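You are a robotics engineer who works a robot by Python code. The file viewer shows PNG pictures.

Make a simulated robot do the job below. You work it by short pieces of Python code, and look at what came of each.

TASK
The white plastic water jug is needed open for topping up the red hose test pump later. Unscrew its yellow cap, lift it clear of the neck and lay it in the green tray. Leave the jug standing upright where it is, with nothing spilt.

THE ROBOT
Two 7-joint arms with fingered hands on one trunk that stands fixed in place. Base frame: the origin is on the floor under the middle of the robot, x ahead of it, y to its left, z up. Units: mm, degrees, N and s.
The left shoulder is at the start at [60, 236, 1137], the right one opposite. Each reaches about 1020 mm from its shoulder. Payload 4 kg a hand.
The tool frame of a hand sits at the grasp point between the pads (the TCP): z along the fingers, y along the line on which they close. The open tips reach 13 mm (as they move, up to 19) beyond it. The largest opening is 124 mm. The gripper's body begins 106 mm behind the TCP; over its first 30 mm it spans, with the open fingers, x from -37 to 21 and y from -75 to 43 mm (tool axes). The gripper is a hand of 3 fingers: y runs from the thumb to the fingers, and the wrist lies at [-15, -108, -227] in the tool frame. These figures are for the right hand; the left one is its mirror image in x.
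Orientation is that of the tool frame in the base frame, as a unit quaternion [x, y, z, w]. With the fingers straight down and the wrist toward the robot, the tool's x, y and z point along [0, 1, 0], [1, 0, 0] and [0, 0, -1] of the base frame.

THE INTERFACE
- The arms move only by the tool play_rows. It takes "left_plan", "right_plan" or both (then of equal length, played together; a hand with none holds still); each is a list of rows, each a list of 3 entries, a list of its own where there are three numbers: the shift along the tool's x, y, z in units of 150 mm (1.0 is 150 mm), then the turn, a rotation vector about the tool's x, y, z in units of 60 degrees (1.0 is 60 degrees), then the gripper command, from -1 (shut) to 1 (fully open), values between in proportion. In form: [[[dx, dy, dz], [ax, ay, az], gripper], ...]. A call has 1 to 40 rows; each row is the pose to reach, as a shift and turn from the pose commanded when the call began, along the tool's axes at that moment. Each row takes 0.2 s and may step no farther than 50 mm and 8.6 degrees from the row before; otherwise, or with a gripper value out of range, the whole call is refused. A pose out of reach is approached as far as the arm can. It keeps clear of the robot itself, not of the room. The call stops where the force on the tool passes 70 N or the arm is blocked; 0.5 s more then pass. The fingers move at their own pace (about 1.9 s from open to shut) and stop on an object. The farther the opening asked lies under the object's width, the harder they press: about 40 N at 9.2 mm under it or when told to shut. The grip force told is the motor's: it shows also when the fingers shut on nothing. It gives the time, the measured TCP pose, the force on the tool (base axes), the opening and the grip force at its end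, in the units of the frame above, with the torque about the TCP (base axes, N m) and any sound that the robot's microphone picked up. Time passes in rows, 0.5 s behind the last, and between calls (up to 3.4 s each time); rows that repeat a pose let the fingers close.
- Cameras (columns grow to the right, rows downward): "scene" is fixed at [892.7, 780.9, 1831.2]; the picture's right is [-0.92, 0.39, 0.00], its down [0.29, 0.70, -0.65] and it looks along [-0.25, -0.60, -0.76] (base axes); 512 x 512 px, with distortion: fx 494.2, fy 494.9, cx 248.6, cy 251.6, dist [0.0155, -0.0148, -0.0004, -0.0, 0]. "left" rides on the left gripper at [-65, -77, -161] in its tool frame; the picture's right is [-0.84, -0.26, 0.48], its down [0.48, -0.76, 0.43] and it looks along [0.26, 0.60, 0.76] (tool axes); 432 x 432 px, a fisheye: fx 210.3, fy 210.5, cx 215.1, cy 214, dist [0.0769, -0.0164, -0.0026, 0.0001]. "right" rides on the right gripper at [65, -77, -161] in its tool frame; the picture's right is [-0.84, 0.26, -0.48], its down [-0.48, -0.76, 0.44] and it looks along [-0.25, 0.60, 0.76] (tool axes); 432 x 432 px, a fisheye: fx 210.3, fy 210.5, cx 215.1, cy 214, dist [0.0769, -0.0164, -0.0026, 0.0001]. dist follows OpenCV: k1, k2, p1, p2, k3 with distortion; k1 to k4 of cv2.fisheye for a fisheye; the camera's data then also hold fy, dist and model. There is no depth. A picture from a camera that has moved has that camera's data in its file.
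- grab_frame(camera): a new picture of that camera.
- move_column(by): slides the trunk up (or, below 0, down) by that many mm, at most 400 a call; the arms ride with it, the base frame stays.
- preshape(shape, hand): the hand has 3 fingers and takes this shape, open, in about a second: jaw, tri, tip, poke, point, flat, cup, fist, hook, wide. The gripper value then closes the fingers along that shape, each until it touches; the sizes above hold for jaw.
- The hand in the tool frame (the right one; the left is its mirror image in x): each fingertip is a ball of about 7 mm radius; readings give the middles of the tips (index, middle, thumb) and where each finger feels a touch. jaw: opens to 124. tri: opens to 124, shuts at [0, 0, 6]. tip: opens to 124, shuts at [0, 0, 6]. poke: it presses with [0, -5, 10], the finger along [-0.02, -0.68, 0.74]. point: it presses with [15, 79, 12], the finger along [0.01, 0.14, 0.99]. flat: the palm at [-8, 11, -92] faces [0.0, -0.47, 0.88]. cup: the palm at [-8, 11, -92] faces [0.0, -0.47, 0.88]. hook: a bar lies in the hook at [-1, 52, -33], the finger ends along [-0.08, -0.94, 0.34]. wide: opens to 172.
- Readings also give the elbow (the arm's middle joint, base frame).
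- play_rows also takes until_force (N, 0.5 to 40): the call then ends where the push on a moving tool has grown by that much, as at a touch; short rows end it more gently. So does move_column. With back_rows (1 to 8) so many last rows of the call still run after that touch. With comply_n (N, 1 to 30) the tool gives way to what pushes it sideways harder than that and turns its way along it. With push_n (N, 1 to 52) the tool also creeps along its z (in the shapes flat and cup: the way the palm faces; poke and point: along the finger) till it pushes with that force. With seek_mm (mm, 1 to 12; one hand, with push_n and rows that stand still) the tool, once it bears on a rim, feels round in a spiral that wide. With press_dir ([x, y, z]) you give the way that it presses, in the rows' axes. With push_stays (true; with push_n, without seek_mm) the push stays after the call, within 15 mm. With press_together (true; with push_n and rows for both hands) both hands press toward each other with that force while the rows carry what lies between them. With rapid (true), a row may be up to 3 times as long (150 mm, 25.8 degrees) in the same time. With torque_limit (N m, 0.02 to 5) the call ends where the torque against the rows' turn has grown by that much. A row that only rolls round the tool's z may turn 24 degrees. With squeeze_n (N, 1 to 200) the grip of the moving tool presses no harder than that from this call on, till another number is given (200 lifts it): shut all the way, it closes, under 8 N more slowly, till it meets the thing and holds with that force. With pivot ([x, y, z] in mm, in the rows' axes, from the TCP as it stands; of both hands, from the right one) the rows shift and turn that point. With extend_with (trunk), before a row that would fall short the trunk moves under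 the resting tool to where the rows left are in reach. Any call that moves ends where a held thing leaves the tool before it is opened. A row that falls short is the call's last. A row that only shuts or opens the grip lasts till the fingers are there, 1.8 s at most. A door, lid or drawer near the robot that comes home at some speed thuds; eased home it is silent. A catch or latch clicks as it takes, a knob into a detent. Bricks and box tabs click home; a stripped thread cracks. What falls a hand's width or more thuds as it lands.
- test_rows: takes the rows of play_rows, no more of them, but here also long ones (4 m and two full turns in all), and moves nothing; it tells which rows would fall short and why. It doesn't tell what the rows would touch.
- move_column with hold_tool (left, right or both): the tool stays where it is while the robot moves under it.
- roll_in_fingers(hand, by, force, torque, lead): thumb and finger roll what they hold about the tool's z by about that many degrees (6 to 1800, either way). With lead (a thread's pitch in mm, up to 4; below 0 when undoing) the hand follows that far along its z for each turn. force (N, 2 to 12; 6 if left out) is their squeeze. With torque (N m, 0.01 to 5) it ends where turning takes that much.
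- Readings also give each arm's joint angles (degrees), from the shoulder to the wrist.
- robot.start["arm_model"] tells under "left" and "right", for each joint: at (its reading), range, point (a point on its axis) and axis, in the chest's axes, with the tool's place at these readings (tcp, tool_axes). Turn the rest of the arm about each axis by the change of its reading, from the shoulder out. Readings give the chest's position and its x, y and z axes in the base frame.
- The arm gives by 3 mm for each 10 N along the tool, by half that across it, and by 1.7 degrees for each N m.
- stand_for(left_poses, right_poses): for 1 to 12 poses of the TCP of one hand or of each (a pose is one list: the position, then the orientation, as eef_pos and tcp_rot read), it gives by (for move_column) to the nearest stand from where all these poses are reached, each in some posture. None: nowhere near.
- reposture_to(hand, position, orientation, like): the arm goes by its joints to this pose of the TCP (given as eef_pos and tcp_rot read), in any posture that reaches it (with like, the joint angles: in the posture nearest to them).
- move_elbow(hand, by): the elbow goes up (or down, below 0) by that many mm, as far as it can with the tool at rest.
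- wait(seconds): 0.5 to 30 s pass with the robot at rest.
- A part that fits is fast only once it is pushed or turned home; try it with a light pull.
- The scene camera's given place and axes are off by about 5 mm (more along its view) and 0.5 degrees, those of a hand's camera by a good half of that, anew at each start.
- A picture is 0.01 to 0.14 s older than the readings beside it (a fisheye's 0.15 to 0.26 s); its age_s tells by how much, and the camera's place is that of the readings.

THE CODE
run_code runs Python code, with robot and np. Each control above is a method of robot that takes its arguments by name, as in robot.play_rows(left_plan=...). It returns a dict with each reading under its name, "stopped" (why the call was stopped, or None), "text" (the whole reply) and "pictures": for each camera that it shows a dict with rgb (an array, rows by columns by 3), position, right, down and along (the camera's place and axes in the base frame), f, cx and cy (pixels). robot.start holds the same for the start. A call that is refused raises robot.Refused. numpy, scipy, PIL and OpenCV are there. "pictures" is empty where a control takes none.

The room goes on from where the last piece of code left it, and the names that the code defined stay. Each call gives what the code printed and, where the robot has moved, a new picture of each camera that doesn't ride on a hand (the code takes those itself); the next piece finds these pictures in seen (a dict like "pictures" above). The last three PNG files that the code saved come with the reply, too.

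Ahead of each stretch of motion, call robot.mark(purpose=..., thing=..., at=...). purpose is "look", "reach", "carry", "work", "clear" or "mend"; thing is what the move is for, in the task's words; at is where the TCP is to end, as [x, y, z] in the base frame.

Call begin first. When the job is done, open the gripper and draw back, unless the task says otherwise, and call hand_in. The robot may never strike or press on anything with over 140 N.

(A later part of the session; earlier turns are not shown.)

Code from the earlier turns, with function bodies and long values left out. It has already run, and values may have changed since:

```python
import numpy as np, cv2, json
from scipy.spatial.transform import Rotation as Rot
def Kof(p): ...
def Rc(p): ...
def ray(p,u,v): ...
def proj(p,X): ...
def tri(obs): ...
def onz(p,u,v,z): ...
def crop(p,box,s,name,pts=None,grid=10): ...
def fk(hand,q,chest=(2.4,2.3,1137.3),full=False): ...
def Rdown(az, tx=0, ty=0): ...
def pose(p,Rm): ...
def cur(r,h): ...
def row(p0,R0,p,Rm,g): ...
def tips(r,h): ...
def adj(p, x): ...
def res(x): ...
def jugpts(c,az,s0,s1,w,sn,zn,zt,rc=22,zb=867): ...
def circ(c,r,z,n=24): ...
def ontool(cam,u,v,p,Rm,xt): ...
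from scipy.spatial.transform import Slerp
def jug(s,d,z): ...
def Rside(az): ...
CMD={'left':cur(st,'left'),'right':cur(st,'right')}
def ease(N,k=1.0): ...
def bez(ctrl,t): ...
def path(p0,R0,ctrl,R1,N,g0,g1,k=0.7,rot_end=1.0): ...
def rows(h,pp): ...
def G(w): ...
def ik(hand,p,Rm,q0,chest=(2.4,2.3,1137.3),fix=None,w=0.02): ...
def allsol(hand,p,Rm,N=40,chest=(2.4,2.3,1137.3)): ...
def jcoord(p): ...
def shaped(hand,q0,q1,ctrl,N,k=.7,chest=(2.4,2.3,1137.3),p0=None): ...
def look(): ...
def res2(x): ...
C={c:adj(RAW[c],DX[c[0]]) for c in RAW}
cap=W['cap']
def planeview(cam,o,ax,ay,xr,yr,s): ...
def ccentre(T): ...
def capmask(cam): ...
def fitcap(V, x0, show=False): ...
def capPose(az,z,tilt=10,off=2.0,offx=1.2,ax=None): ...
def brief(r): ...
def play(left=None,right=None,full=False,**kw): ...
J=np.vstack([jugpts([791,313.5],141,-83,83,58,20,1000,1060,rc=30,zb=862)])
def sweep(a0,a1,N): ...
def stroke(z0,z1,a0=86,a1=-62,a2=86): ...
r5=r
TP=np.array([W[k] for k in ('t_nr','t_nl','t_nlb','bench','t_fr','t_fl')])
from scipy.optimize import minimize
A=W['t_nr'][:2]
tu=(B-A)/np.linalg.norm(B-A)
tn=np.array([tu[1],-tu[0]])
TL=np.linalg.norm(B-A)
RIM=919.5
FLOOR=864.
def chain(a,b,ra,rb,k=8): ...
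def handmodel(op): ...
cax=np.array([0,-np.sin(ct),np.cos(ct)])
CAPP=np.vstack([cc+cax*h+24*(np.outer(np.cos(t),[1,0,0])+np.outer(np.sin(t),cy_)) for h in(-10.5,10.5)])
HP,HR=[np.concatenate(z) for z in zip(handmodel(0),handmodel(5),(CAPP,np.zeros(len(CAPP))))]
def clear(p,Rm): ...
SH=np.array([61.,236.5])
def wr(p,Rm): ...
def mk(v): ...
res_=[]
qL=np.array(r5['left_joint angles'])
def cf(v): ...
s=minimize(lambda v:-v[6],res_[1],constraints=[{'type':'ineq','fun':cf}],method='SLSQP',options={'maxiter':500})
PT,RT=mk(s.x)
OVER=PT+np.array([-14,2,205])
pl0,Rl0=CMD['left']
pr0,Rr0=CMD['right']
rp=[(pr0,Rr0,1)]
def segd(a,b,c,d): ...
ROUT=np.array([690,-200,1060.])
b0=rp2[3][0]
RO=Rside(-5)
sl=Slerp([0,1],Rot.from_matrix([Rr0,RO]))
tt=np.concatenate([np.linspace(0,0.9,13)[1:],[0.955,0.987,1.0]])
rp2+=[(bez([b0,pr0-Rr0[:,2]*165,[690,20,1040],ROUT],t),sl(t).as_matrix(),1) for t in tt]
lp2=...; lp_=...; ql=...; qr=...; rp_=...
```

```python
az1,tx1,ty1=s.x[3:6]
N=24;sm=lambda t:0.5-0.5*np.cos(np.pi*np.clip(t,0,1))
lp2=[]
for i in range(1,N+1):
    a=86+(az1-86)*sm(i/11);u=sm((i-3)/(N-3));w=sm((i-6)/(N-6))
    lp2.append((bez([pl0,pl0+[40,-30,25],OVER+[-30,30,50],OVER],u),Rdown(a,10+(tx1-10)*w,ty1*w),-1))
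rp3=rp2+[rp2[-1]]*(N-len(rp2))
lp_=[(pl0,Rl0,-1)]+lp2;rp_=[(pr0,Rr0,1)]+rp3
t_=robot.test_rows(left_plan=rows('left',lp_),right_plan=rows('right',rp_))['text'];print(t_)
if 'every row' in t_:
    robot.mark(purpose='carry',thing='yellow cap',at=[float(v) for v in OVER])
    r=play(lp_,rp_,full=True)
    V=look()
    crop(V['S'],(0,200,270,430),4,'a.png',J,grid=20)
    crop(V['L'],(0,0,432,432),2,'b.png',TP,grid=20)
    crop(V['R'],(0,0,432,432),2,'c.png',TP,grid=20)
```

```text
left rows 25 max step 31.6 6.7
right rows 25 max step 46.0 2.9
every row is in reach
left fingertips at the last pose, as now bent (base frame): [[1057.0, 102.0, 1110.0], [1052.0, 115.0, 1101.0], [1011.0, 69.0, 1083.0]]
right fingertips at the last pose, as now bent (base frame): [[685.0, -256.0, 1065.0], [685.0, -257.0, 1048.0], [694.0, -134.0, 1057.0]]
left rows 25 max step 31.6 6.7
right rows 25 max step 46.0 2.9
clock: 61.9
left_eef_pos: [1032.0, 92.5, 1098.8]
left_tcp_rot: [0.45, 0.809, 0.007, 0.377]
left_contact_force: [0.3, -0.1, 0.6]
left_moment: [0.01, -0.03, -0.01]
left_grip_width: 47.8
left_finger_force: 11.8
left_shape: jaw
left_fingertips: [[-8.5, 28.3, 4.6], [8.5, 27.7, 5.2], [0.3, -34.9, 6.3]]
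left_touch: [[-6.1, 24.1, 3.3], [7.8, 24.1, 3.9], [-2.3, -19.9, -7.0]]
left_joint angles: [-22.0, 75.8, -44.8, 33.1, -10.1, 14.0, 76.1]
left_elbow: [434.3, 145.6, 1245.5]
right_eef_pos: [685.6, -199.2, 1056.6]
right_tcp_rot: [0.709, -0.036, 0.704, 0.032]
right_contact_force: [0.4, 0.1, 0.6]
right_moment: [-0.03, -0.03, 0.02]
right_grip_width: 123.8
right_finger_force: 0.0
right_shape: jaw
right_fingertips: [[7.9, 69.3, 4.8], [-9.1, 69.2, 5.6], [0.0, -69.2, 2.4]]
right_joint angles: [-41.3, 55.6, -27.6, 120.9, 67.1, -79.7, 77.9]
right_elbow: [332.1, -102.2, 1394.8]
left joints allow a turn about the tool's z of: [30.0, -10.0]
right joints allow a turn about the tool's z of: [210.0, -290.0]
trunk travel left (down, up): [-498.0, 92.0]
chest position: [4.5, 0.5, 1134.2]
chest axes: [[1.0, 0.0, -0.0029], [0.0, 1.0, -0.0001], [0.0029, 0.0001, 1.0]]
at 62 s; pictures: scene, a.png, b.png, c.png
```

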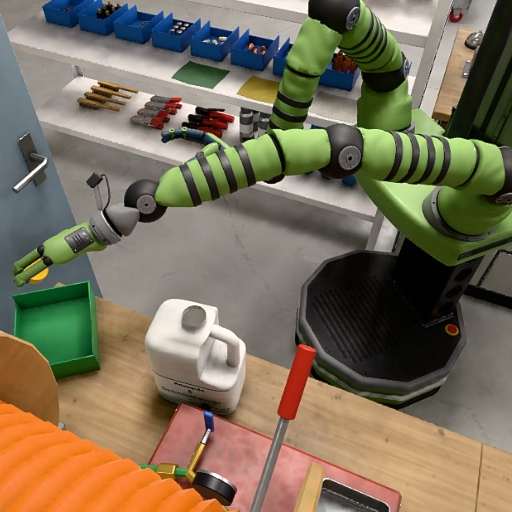

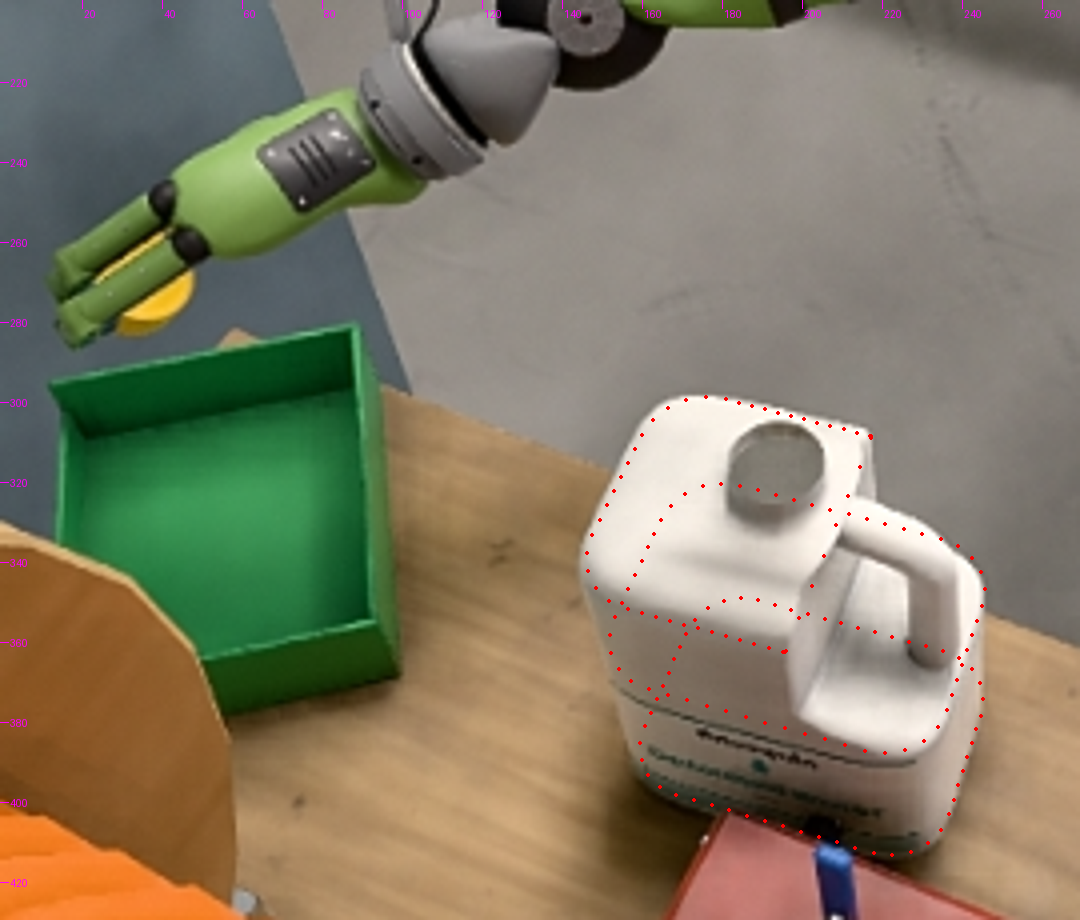

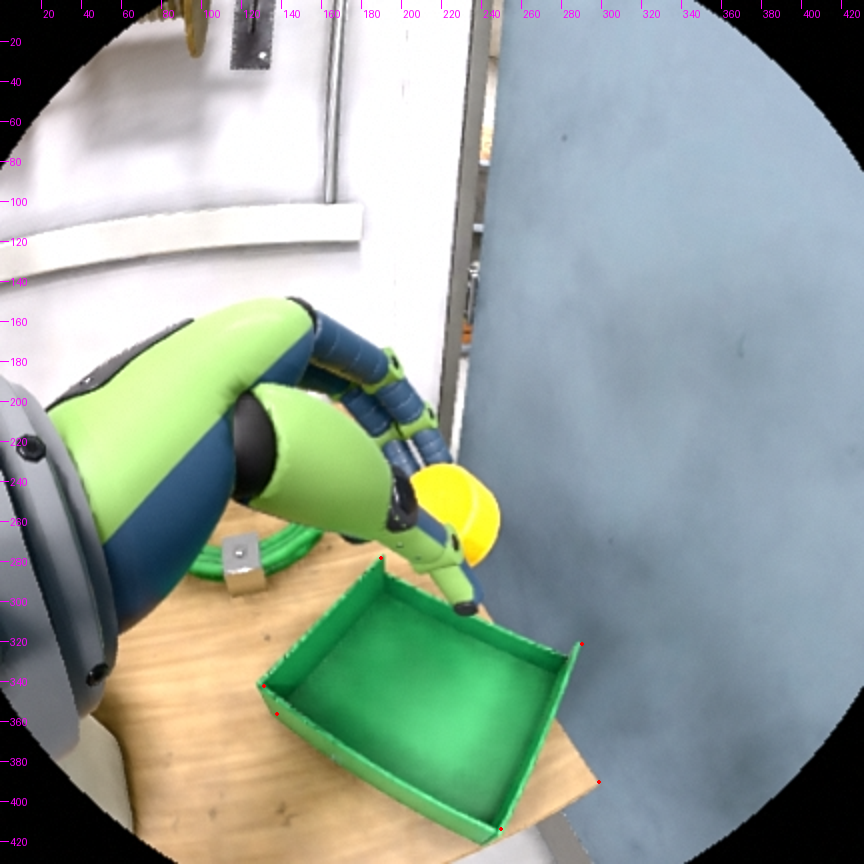

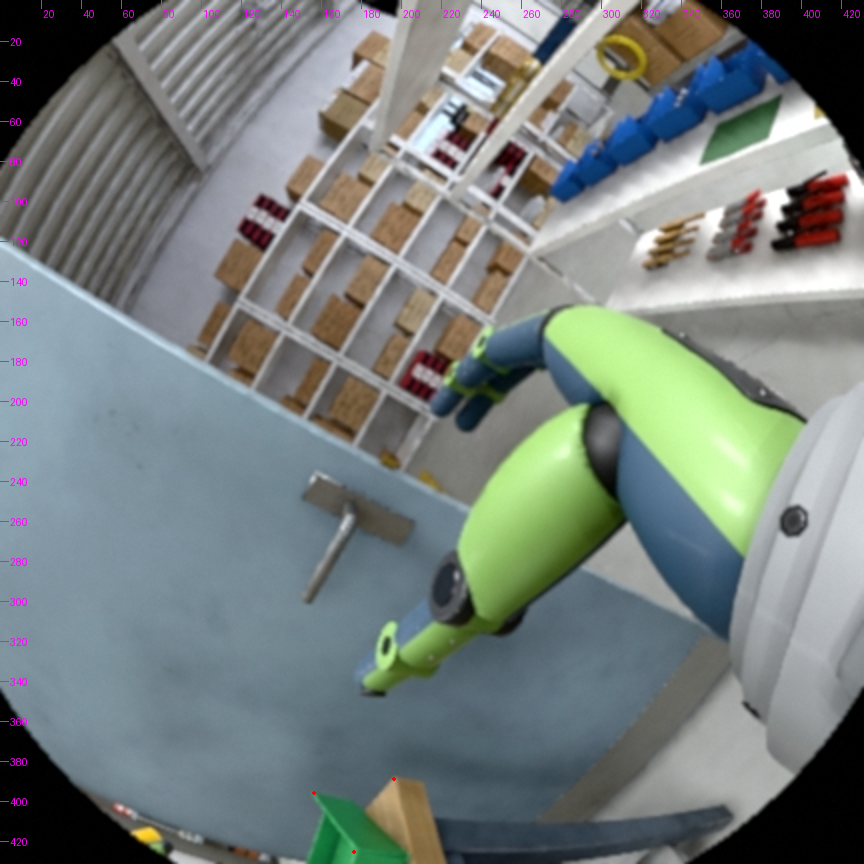

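```python
robot.mark(purpose='carry',thing='yellow cap',at=[1032.,92.5,984.])
r=robot.move_column(by=-115);print(r['text'])
CMD['left']=cur(r,'left');CMD['right']=cur(r,'right')
V=look()
FL=np.array([[*(A+tn*a+tu*b),z] for a,b,z in [(0,b,RIM) for b in np.linspace(0,TL,15)]+[(a,0,RIM) for a in np.linspace(0,166,12)]+[(163,b,FLOOR) for b in np.linspace(3,TL-3,15)]+[(a,3,FLOOR) for a in np.linspace(3,163,12)]+[(a,TL-3,FLOOR) for a in np.linspace(3,163,12)]+[(3,b,FLOOR) for b in np.linspace(3,TL-3,15)]])
pm,Rm_=cur(r,'left')
crop(V['S'],(0,230,220,430),5,'a.png',np.vstack([FL,CAPP@Rm_.T+pm]),grid=20)
crop(V['L'],(60,190,340,432),4,'b.png',np.vstack([FL,CAPP@Rm_.T+pm]),grid=20)
```

```text
clock: 63.9
left_eef_pos: [1031.0, 92.4, 985.2]
left_tcp_rot: [0.451, 0.809, 0.008, 0.377]
left_contact_force: [-0.2, 0.9, -0.2]
left_moment: [0.0, 0.01, 0.03]
left_grip_width: 47.8
left_finger_force: 11.3
left_shape: jaw
left_fingertips: [[-8.5, 28.3, 4.6], [9.0, 28.9, 5.0], [1.1, -34.9, 7.3]]
left_touch: [[-6.6, 23.5, 4.5], [8.1, 23.8, 4.3], [-1.3, -19.5, -7.4]]
left_joint angles: [-21.9, 75.9, -45.0, 32.6, -9.3, 14.2, 75.5]
left_elbow: [433.6, 148.7, 1127.0]
right_eef_pos: [685.9, -199.0, 943.2]
right_tcp_rot: [0.709, -0.036, 0.704, 0.032]
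right_contact_force: [0.6, 0.4, 0.3]
right_moment: [-0.01, 0.01, -0.01]
right_grip_width: 123.8
right_finger_force: 0.1
right_shape: jaw
right_fingertips: [[7.9, 69.3, 4.8], [-9.1, 69.2, 5.6], [0.0, -69.2, 2.4]]
right_joint angles: [-42.1, 55.8, -28.4, 120.8, 67.4, -79.1, 78.1]
right_elbow: [333.4, -94.3, 1278.3]
trunk travel left (down, up): [-383.0, 207.0]
chest position: [2.6, 1.3, 1019.9]
chest axes: [[1.0, 0.0, -0.0029], [0.0, 1.0, -0.0001], [0.0029, 0.0001, 1.0]]
at 64 s; pictures: scene, a.png, b.png
```

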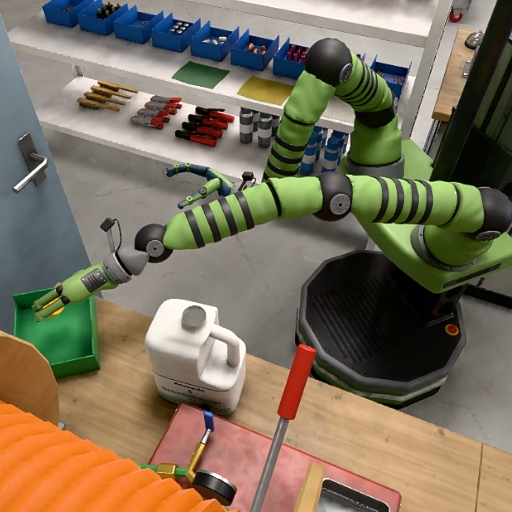

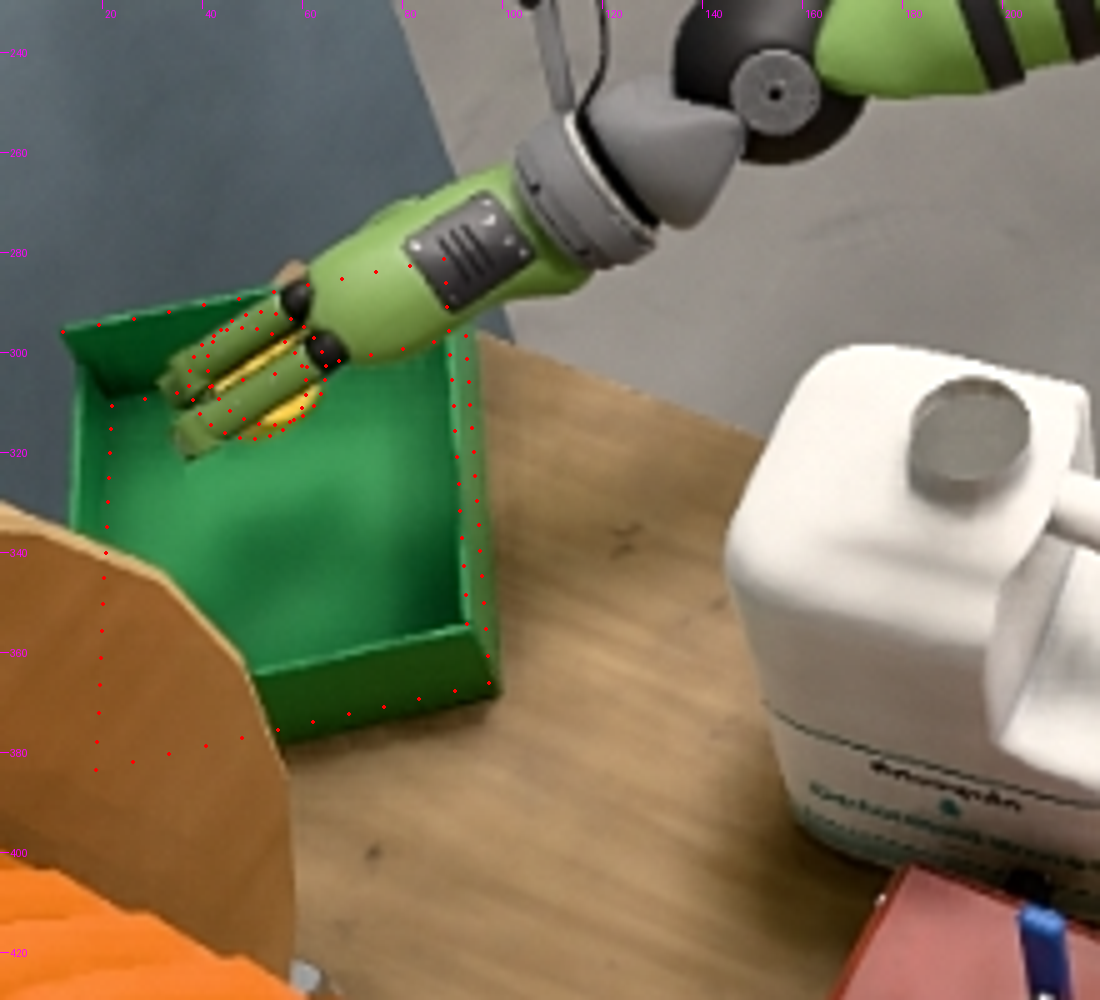

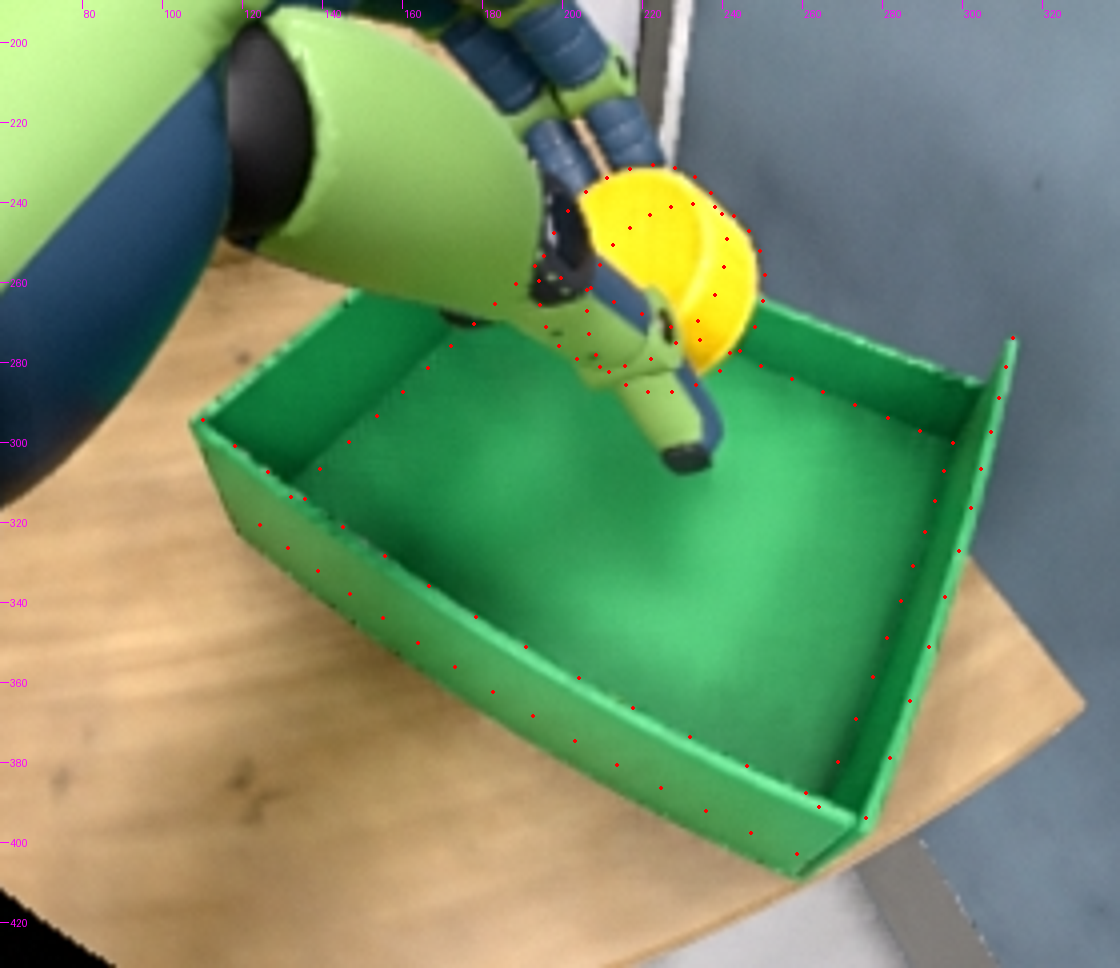

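```python
p0,R0=CMD['left'];CMD['left']=(p0,RT)
END=np.array([1040.,88.,890.])
pp=path(p0,RT,[[1038,89,950],[1040,88,925],END],RT,18,-1,-1,k=0)
print(robot.test_rows(left_plan=rows('left',pp))['text'])
robot.mark(purpose='carry',thing='yellow cap',at=[float(v) for v in END])
r=play(left=pp,until_force=2.5,full=True)
V=look();pm,Rm_=cur(r,'left')
dn,dr,df,a=clear(pm,Rm_);print('wall',dn.min(),'hand floor',df[:-48].min(),'cap floor',df[-48:].min())
crop(V['S'],(0,250,160,410),6,'a.png',grid=20)
crop(V['L'],(60,150,340,400),4,'b.png',grid=20)
```

```text
left rows 18 max step 5.9 0.0
every row is in reach
left fingertips at the last pose, as now bent (base frame): [[1067.0, 98.0, 900.0], [1062.0, 111.0, 890.0], [1020.0, 67.0, 871.0]]
left rows 18 max step 5.9 0.0
clock: 68.7
left_eef_pos: [1041.6, 88.4, 890.8]
left_tcp_rot: [0.451, 0.809, 0.008, 0.377]
left_contact_force: [-0.1, 0.8, -0.4]
left_moment: [-0.01, 0.01, -0.01]
left_grip_width: 47.1
left_finger_force: 12.2
left_shape: jaw
left_fingertips: [[-7.4, 28.9, 4.8], [9.0, 28.9, 5.0], [-1.1, -34.4, 6.9]]
left_touch: [[-7.4, 25.8, 4.1], [6.9, 25.4, 3.3], [-2.2, -20.2, -7.0]]
left_joint angles: [-18.6, 85.8, -51.2, 26.6, -8.5, 11.4, 83.3]
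left_elbow: [446.9, 144.0, 1059.6]
right_eef_pos: [685.4, -198.0, 941.3]
right_tcp_rot: [0.709, -0.036, 0.704, 0.032]
right_contact_force: [-0.4, 0.3, 0.1]
right_moment: [0.02, -0.01, 0.02]
right_grip_width: 123.8
right_finger_force: 0.0
right_shape: jaw
right_fingertips: [[7.9, 69.3, 4.8], [-9.1, 69.2, 5.6], [0.0, -69.2, 2.4]]
right_joint angles: [-42.0, 55.9, -28.4, 120.8, 67.4, -79.0, 78.1]
right_elbow: [333.4, -94.3, 1278.3]
left joints allow a turn about the tool's z of: [30.0, 0.0]
trunk travel left (down, up): [-383.0, 207.0]
chest position: [2.7, 1.3, 1019.9]
chest axes: [[1.0, 0.0, -0.0029], [0.0, 1.0, -0.0001], [0.0029, 0.0001, 1.0]]
stopped in row 18 (left hand): the force on the tool changed by as much as was asked; the commanded pose now lies on the row's line, as far along as the tool got
wall 5.12940246986434 hand floor 0.05878109141804089 cap floor -2.096268428961139
at 69 s; pictures: scene, a.png, b.png
```

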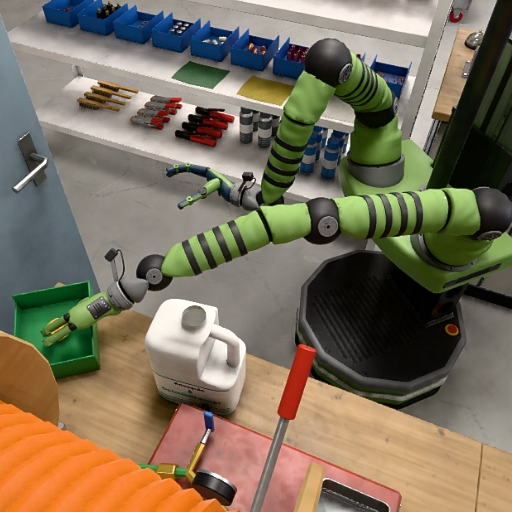

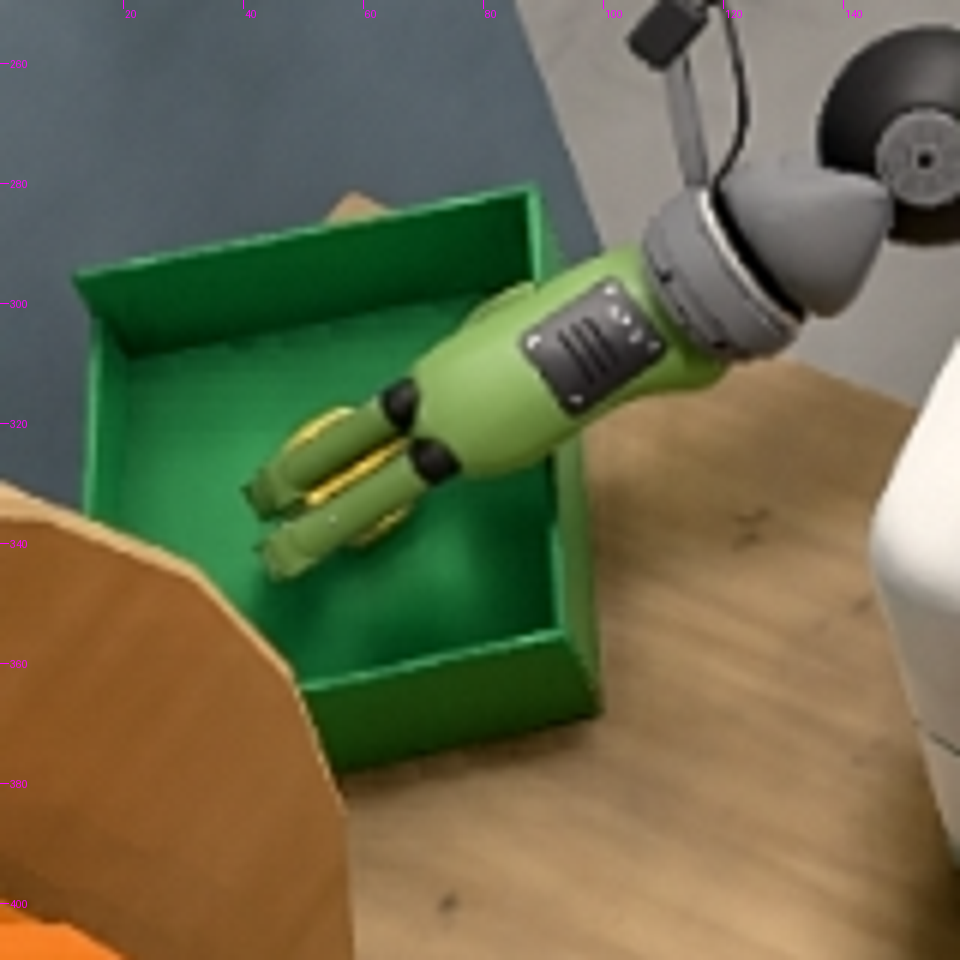

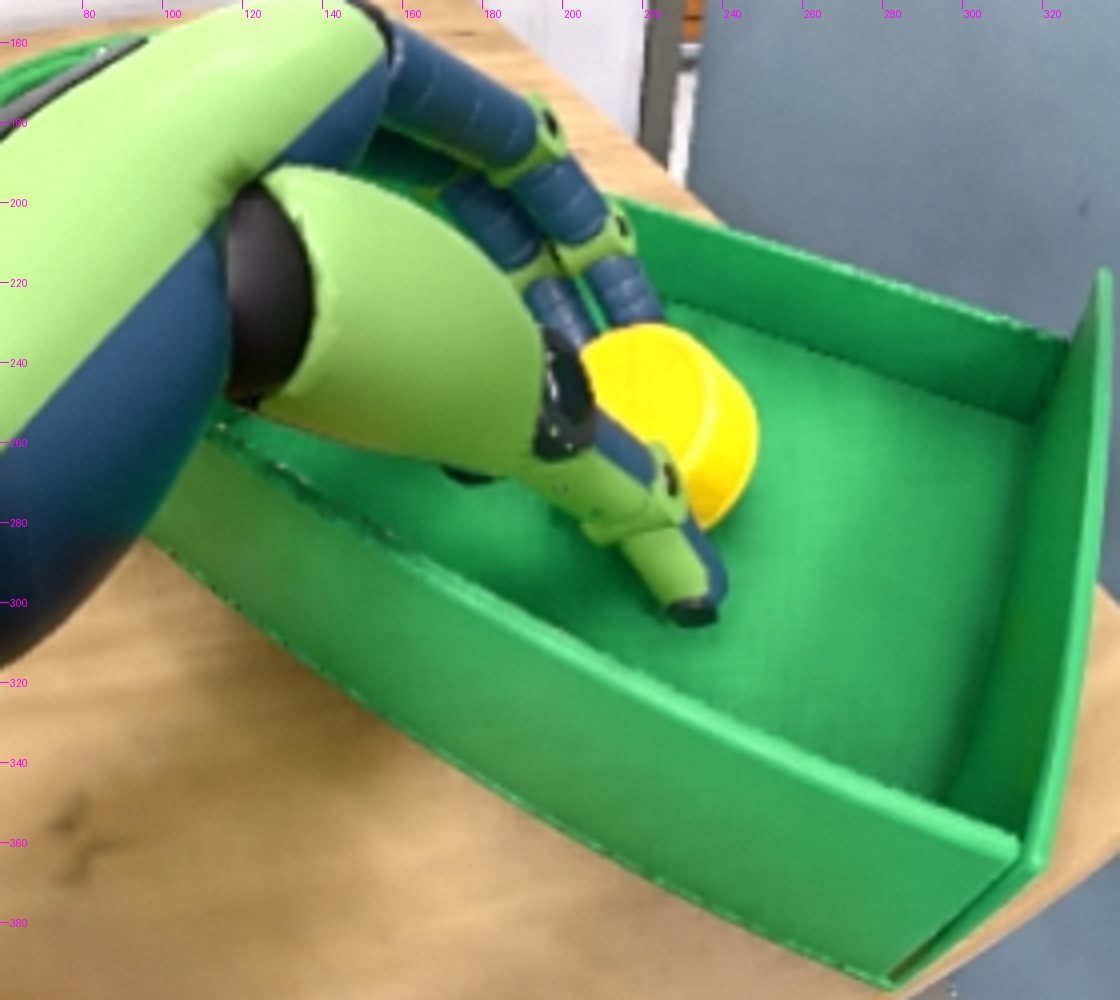

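```python
p0,R0=CMD['left'];CMD['left']=(p0,RT)
p1=p0+[0,0,1.5]
pp=[(p1,RT,G(60)),(p1,RT,G(60))]
BACK=np.array([915.,60.,1060.])
up=[(p1+[-0.04*d,0,d],RT,G(60)) for d in (5,16,32,52)]
b0=up[-1][0]
tt=np.concatenate([np.linspace(0,0.88,8)[1:],[0.96,1.0]])
pp+=up+[(bez([b0,b0+[-5,0,75],BACK],t),RT,G(60)+(1-G(60))*min(1,max(0,(t-0.12)/0.75))) for t in tt]
t_=robot.test_rows(left_plan=rows('left',pp))['text'];print(t_)
if 'every row' in t_:
    robot.mark(purpose='clear',thing='yellow cap',at=[float(v) for v in BACK])
    r=play(left=pp,full=True)
    V=look()
    crop(V['S'],(0,230,270,430),4,'a.png',np.vstack([FL[:27],jugpts(cap,141,-83,83,58,20,1000,1060,rc=30,zb=862)]),grid=20)
    crop(V['L'],(0,0,432,432),2,'b.png',grid=20)
```

```text
left rows 15 max step 28.1 0
every row is in reach
left fingertips at the last pose, as now bent (base frame): [[941.0, 68.0, 1072.0], [935.0, 80.0, 1062.0], [894.0, 35.0, 1044.0]]
left rows 15 max step 28.1 0
clock: 72.8
left_eef_pos: [913.1, 58.8, 1059.1]
left_tcp_rot: [0.451, 0.809, 0.007, 0.377]
left_contact_force: [0.6, -0.5, 0.0]
left_moment: [0.01, 0.01, -0.01]
left_grip_width: 118.2
left_finger_force: 0.1
left_shape: jaw
left_fingertips: [[-8.4, 67.7, 5.6], [8.6, 68.7, 4.9], [0.3, -68.4, 1.4]]
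left_joint angles: [-47.5, 60.4, -58.8, 73.1, -8.1, 1.9, 78.9]
left_elbow: [324.1, 72.0, 1268.8]
right_eef_pos: [685.3, -198.3, 941.4]
right_tcp_rot: [0.709, -0.036, 0.704, 0.032]
right_contact_force: [0.2, 0.3, -0.2]
right_moment: [-0.03, -0.01, 0.0]
right_grip_width: 123.8
right_finger_force: 0.0
right_shape: jaw
right_fingertips: [[7.9, 69.3, 4.8], [-9.1, 69.2, 5.6], [0.0, -69.2, 2.4]]
right_joint angles: [-42.0, 55.9, -28.4, 120.8, 67.4, -79.0, 78.1]
right_elbow: [333.3, -96.4, 1275.3]
left joints allow a turn about the tool's z of: [130.0, -70.0]
trunk travel left (down, up): [-383.0, 207.0]
chest position: [2.3, 1.1, 1019.9]
chest axes: [[1.0, 0.0, -0.0026], [0.0, 1.0, 0.0001], [0.0026, -0.0001, 1.0]]
at 73 s; pictures: scene, a.png, b.png
```

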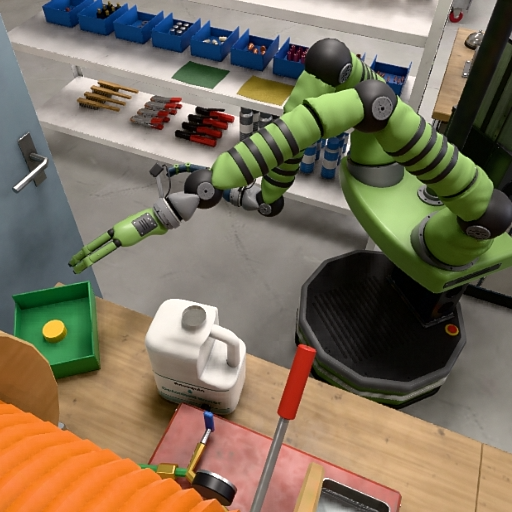

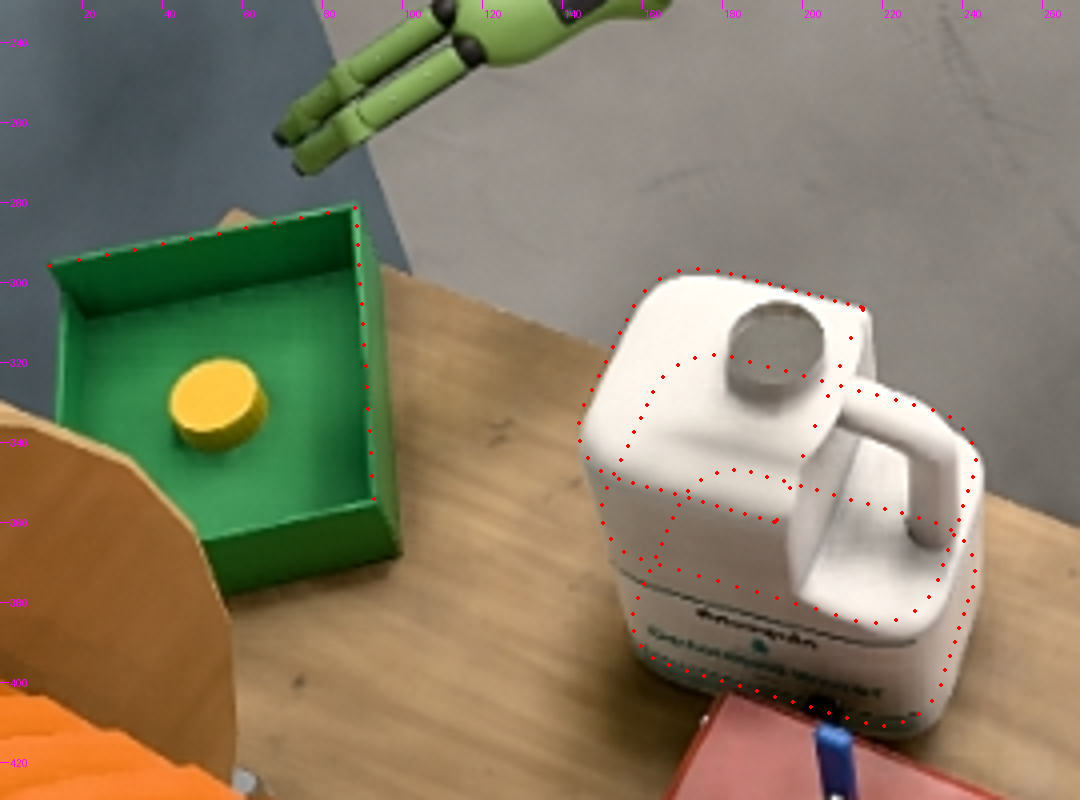

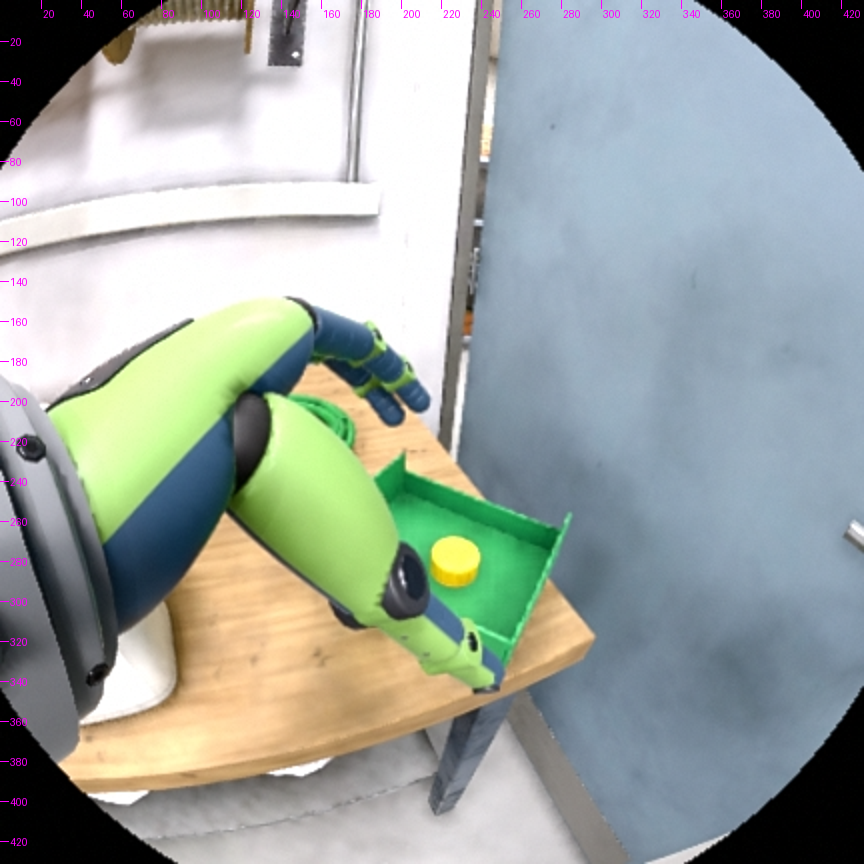

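Request:
hand_in()

```text
Handed in.
```

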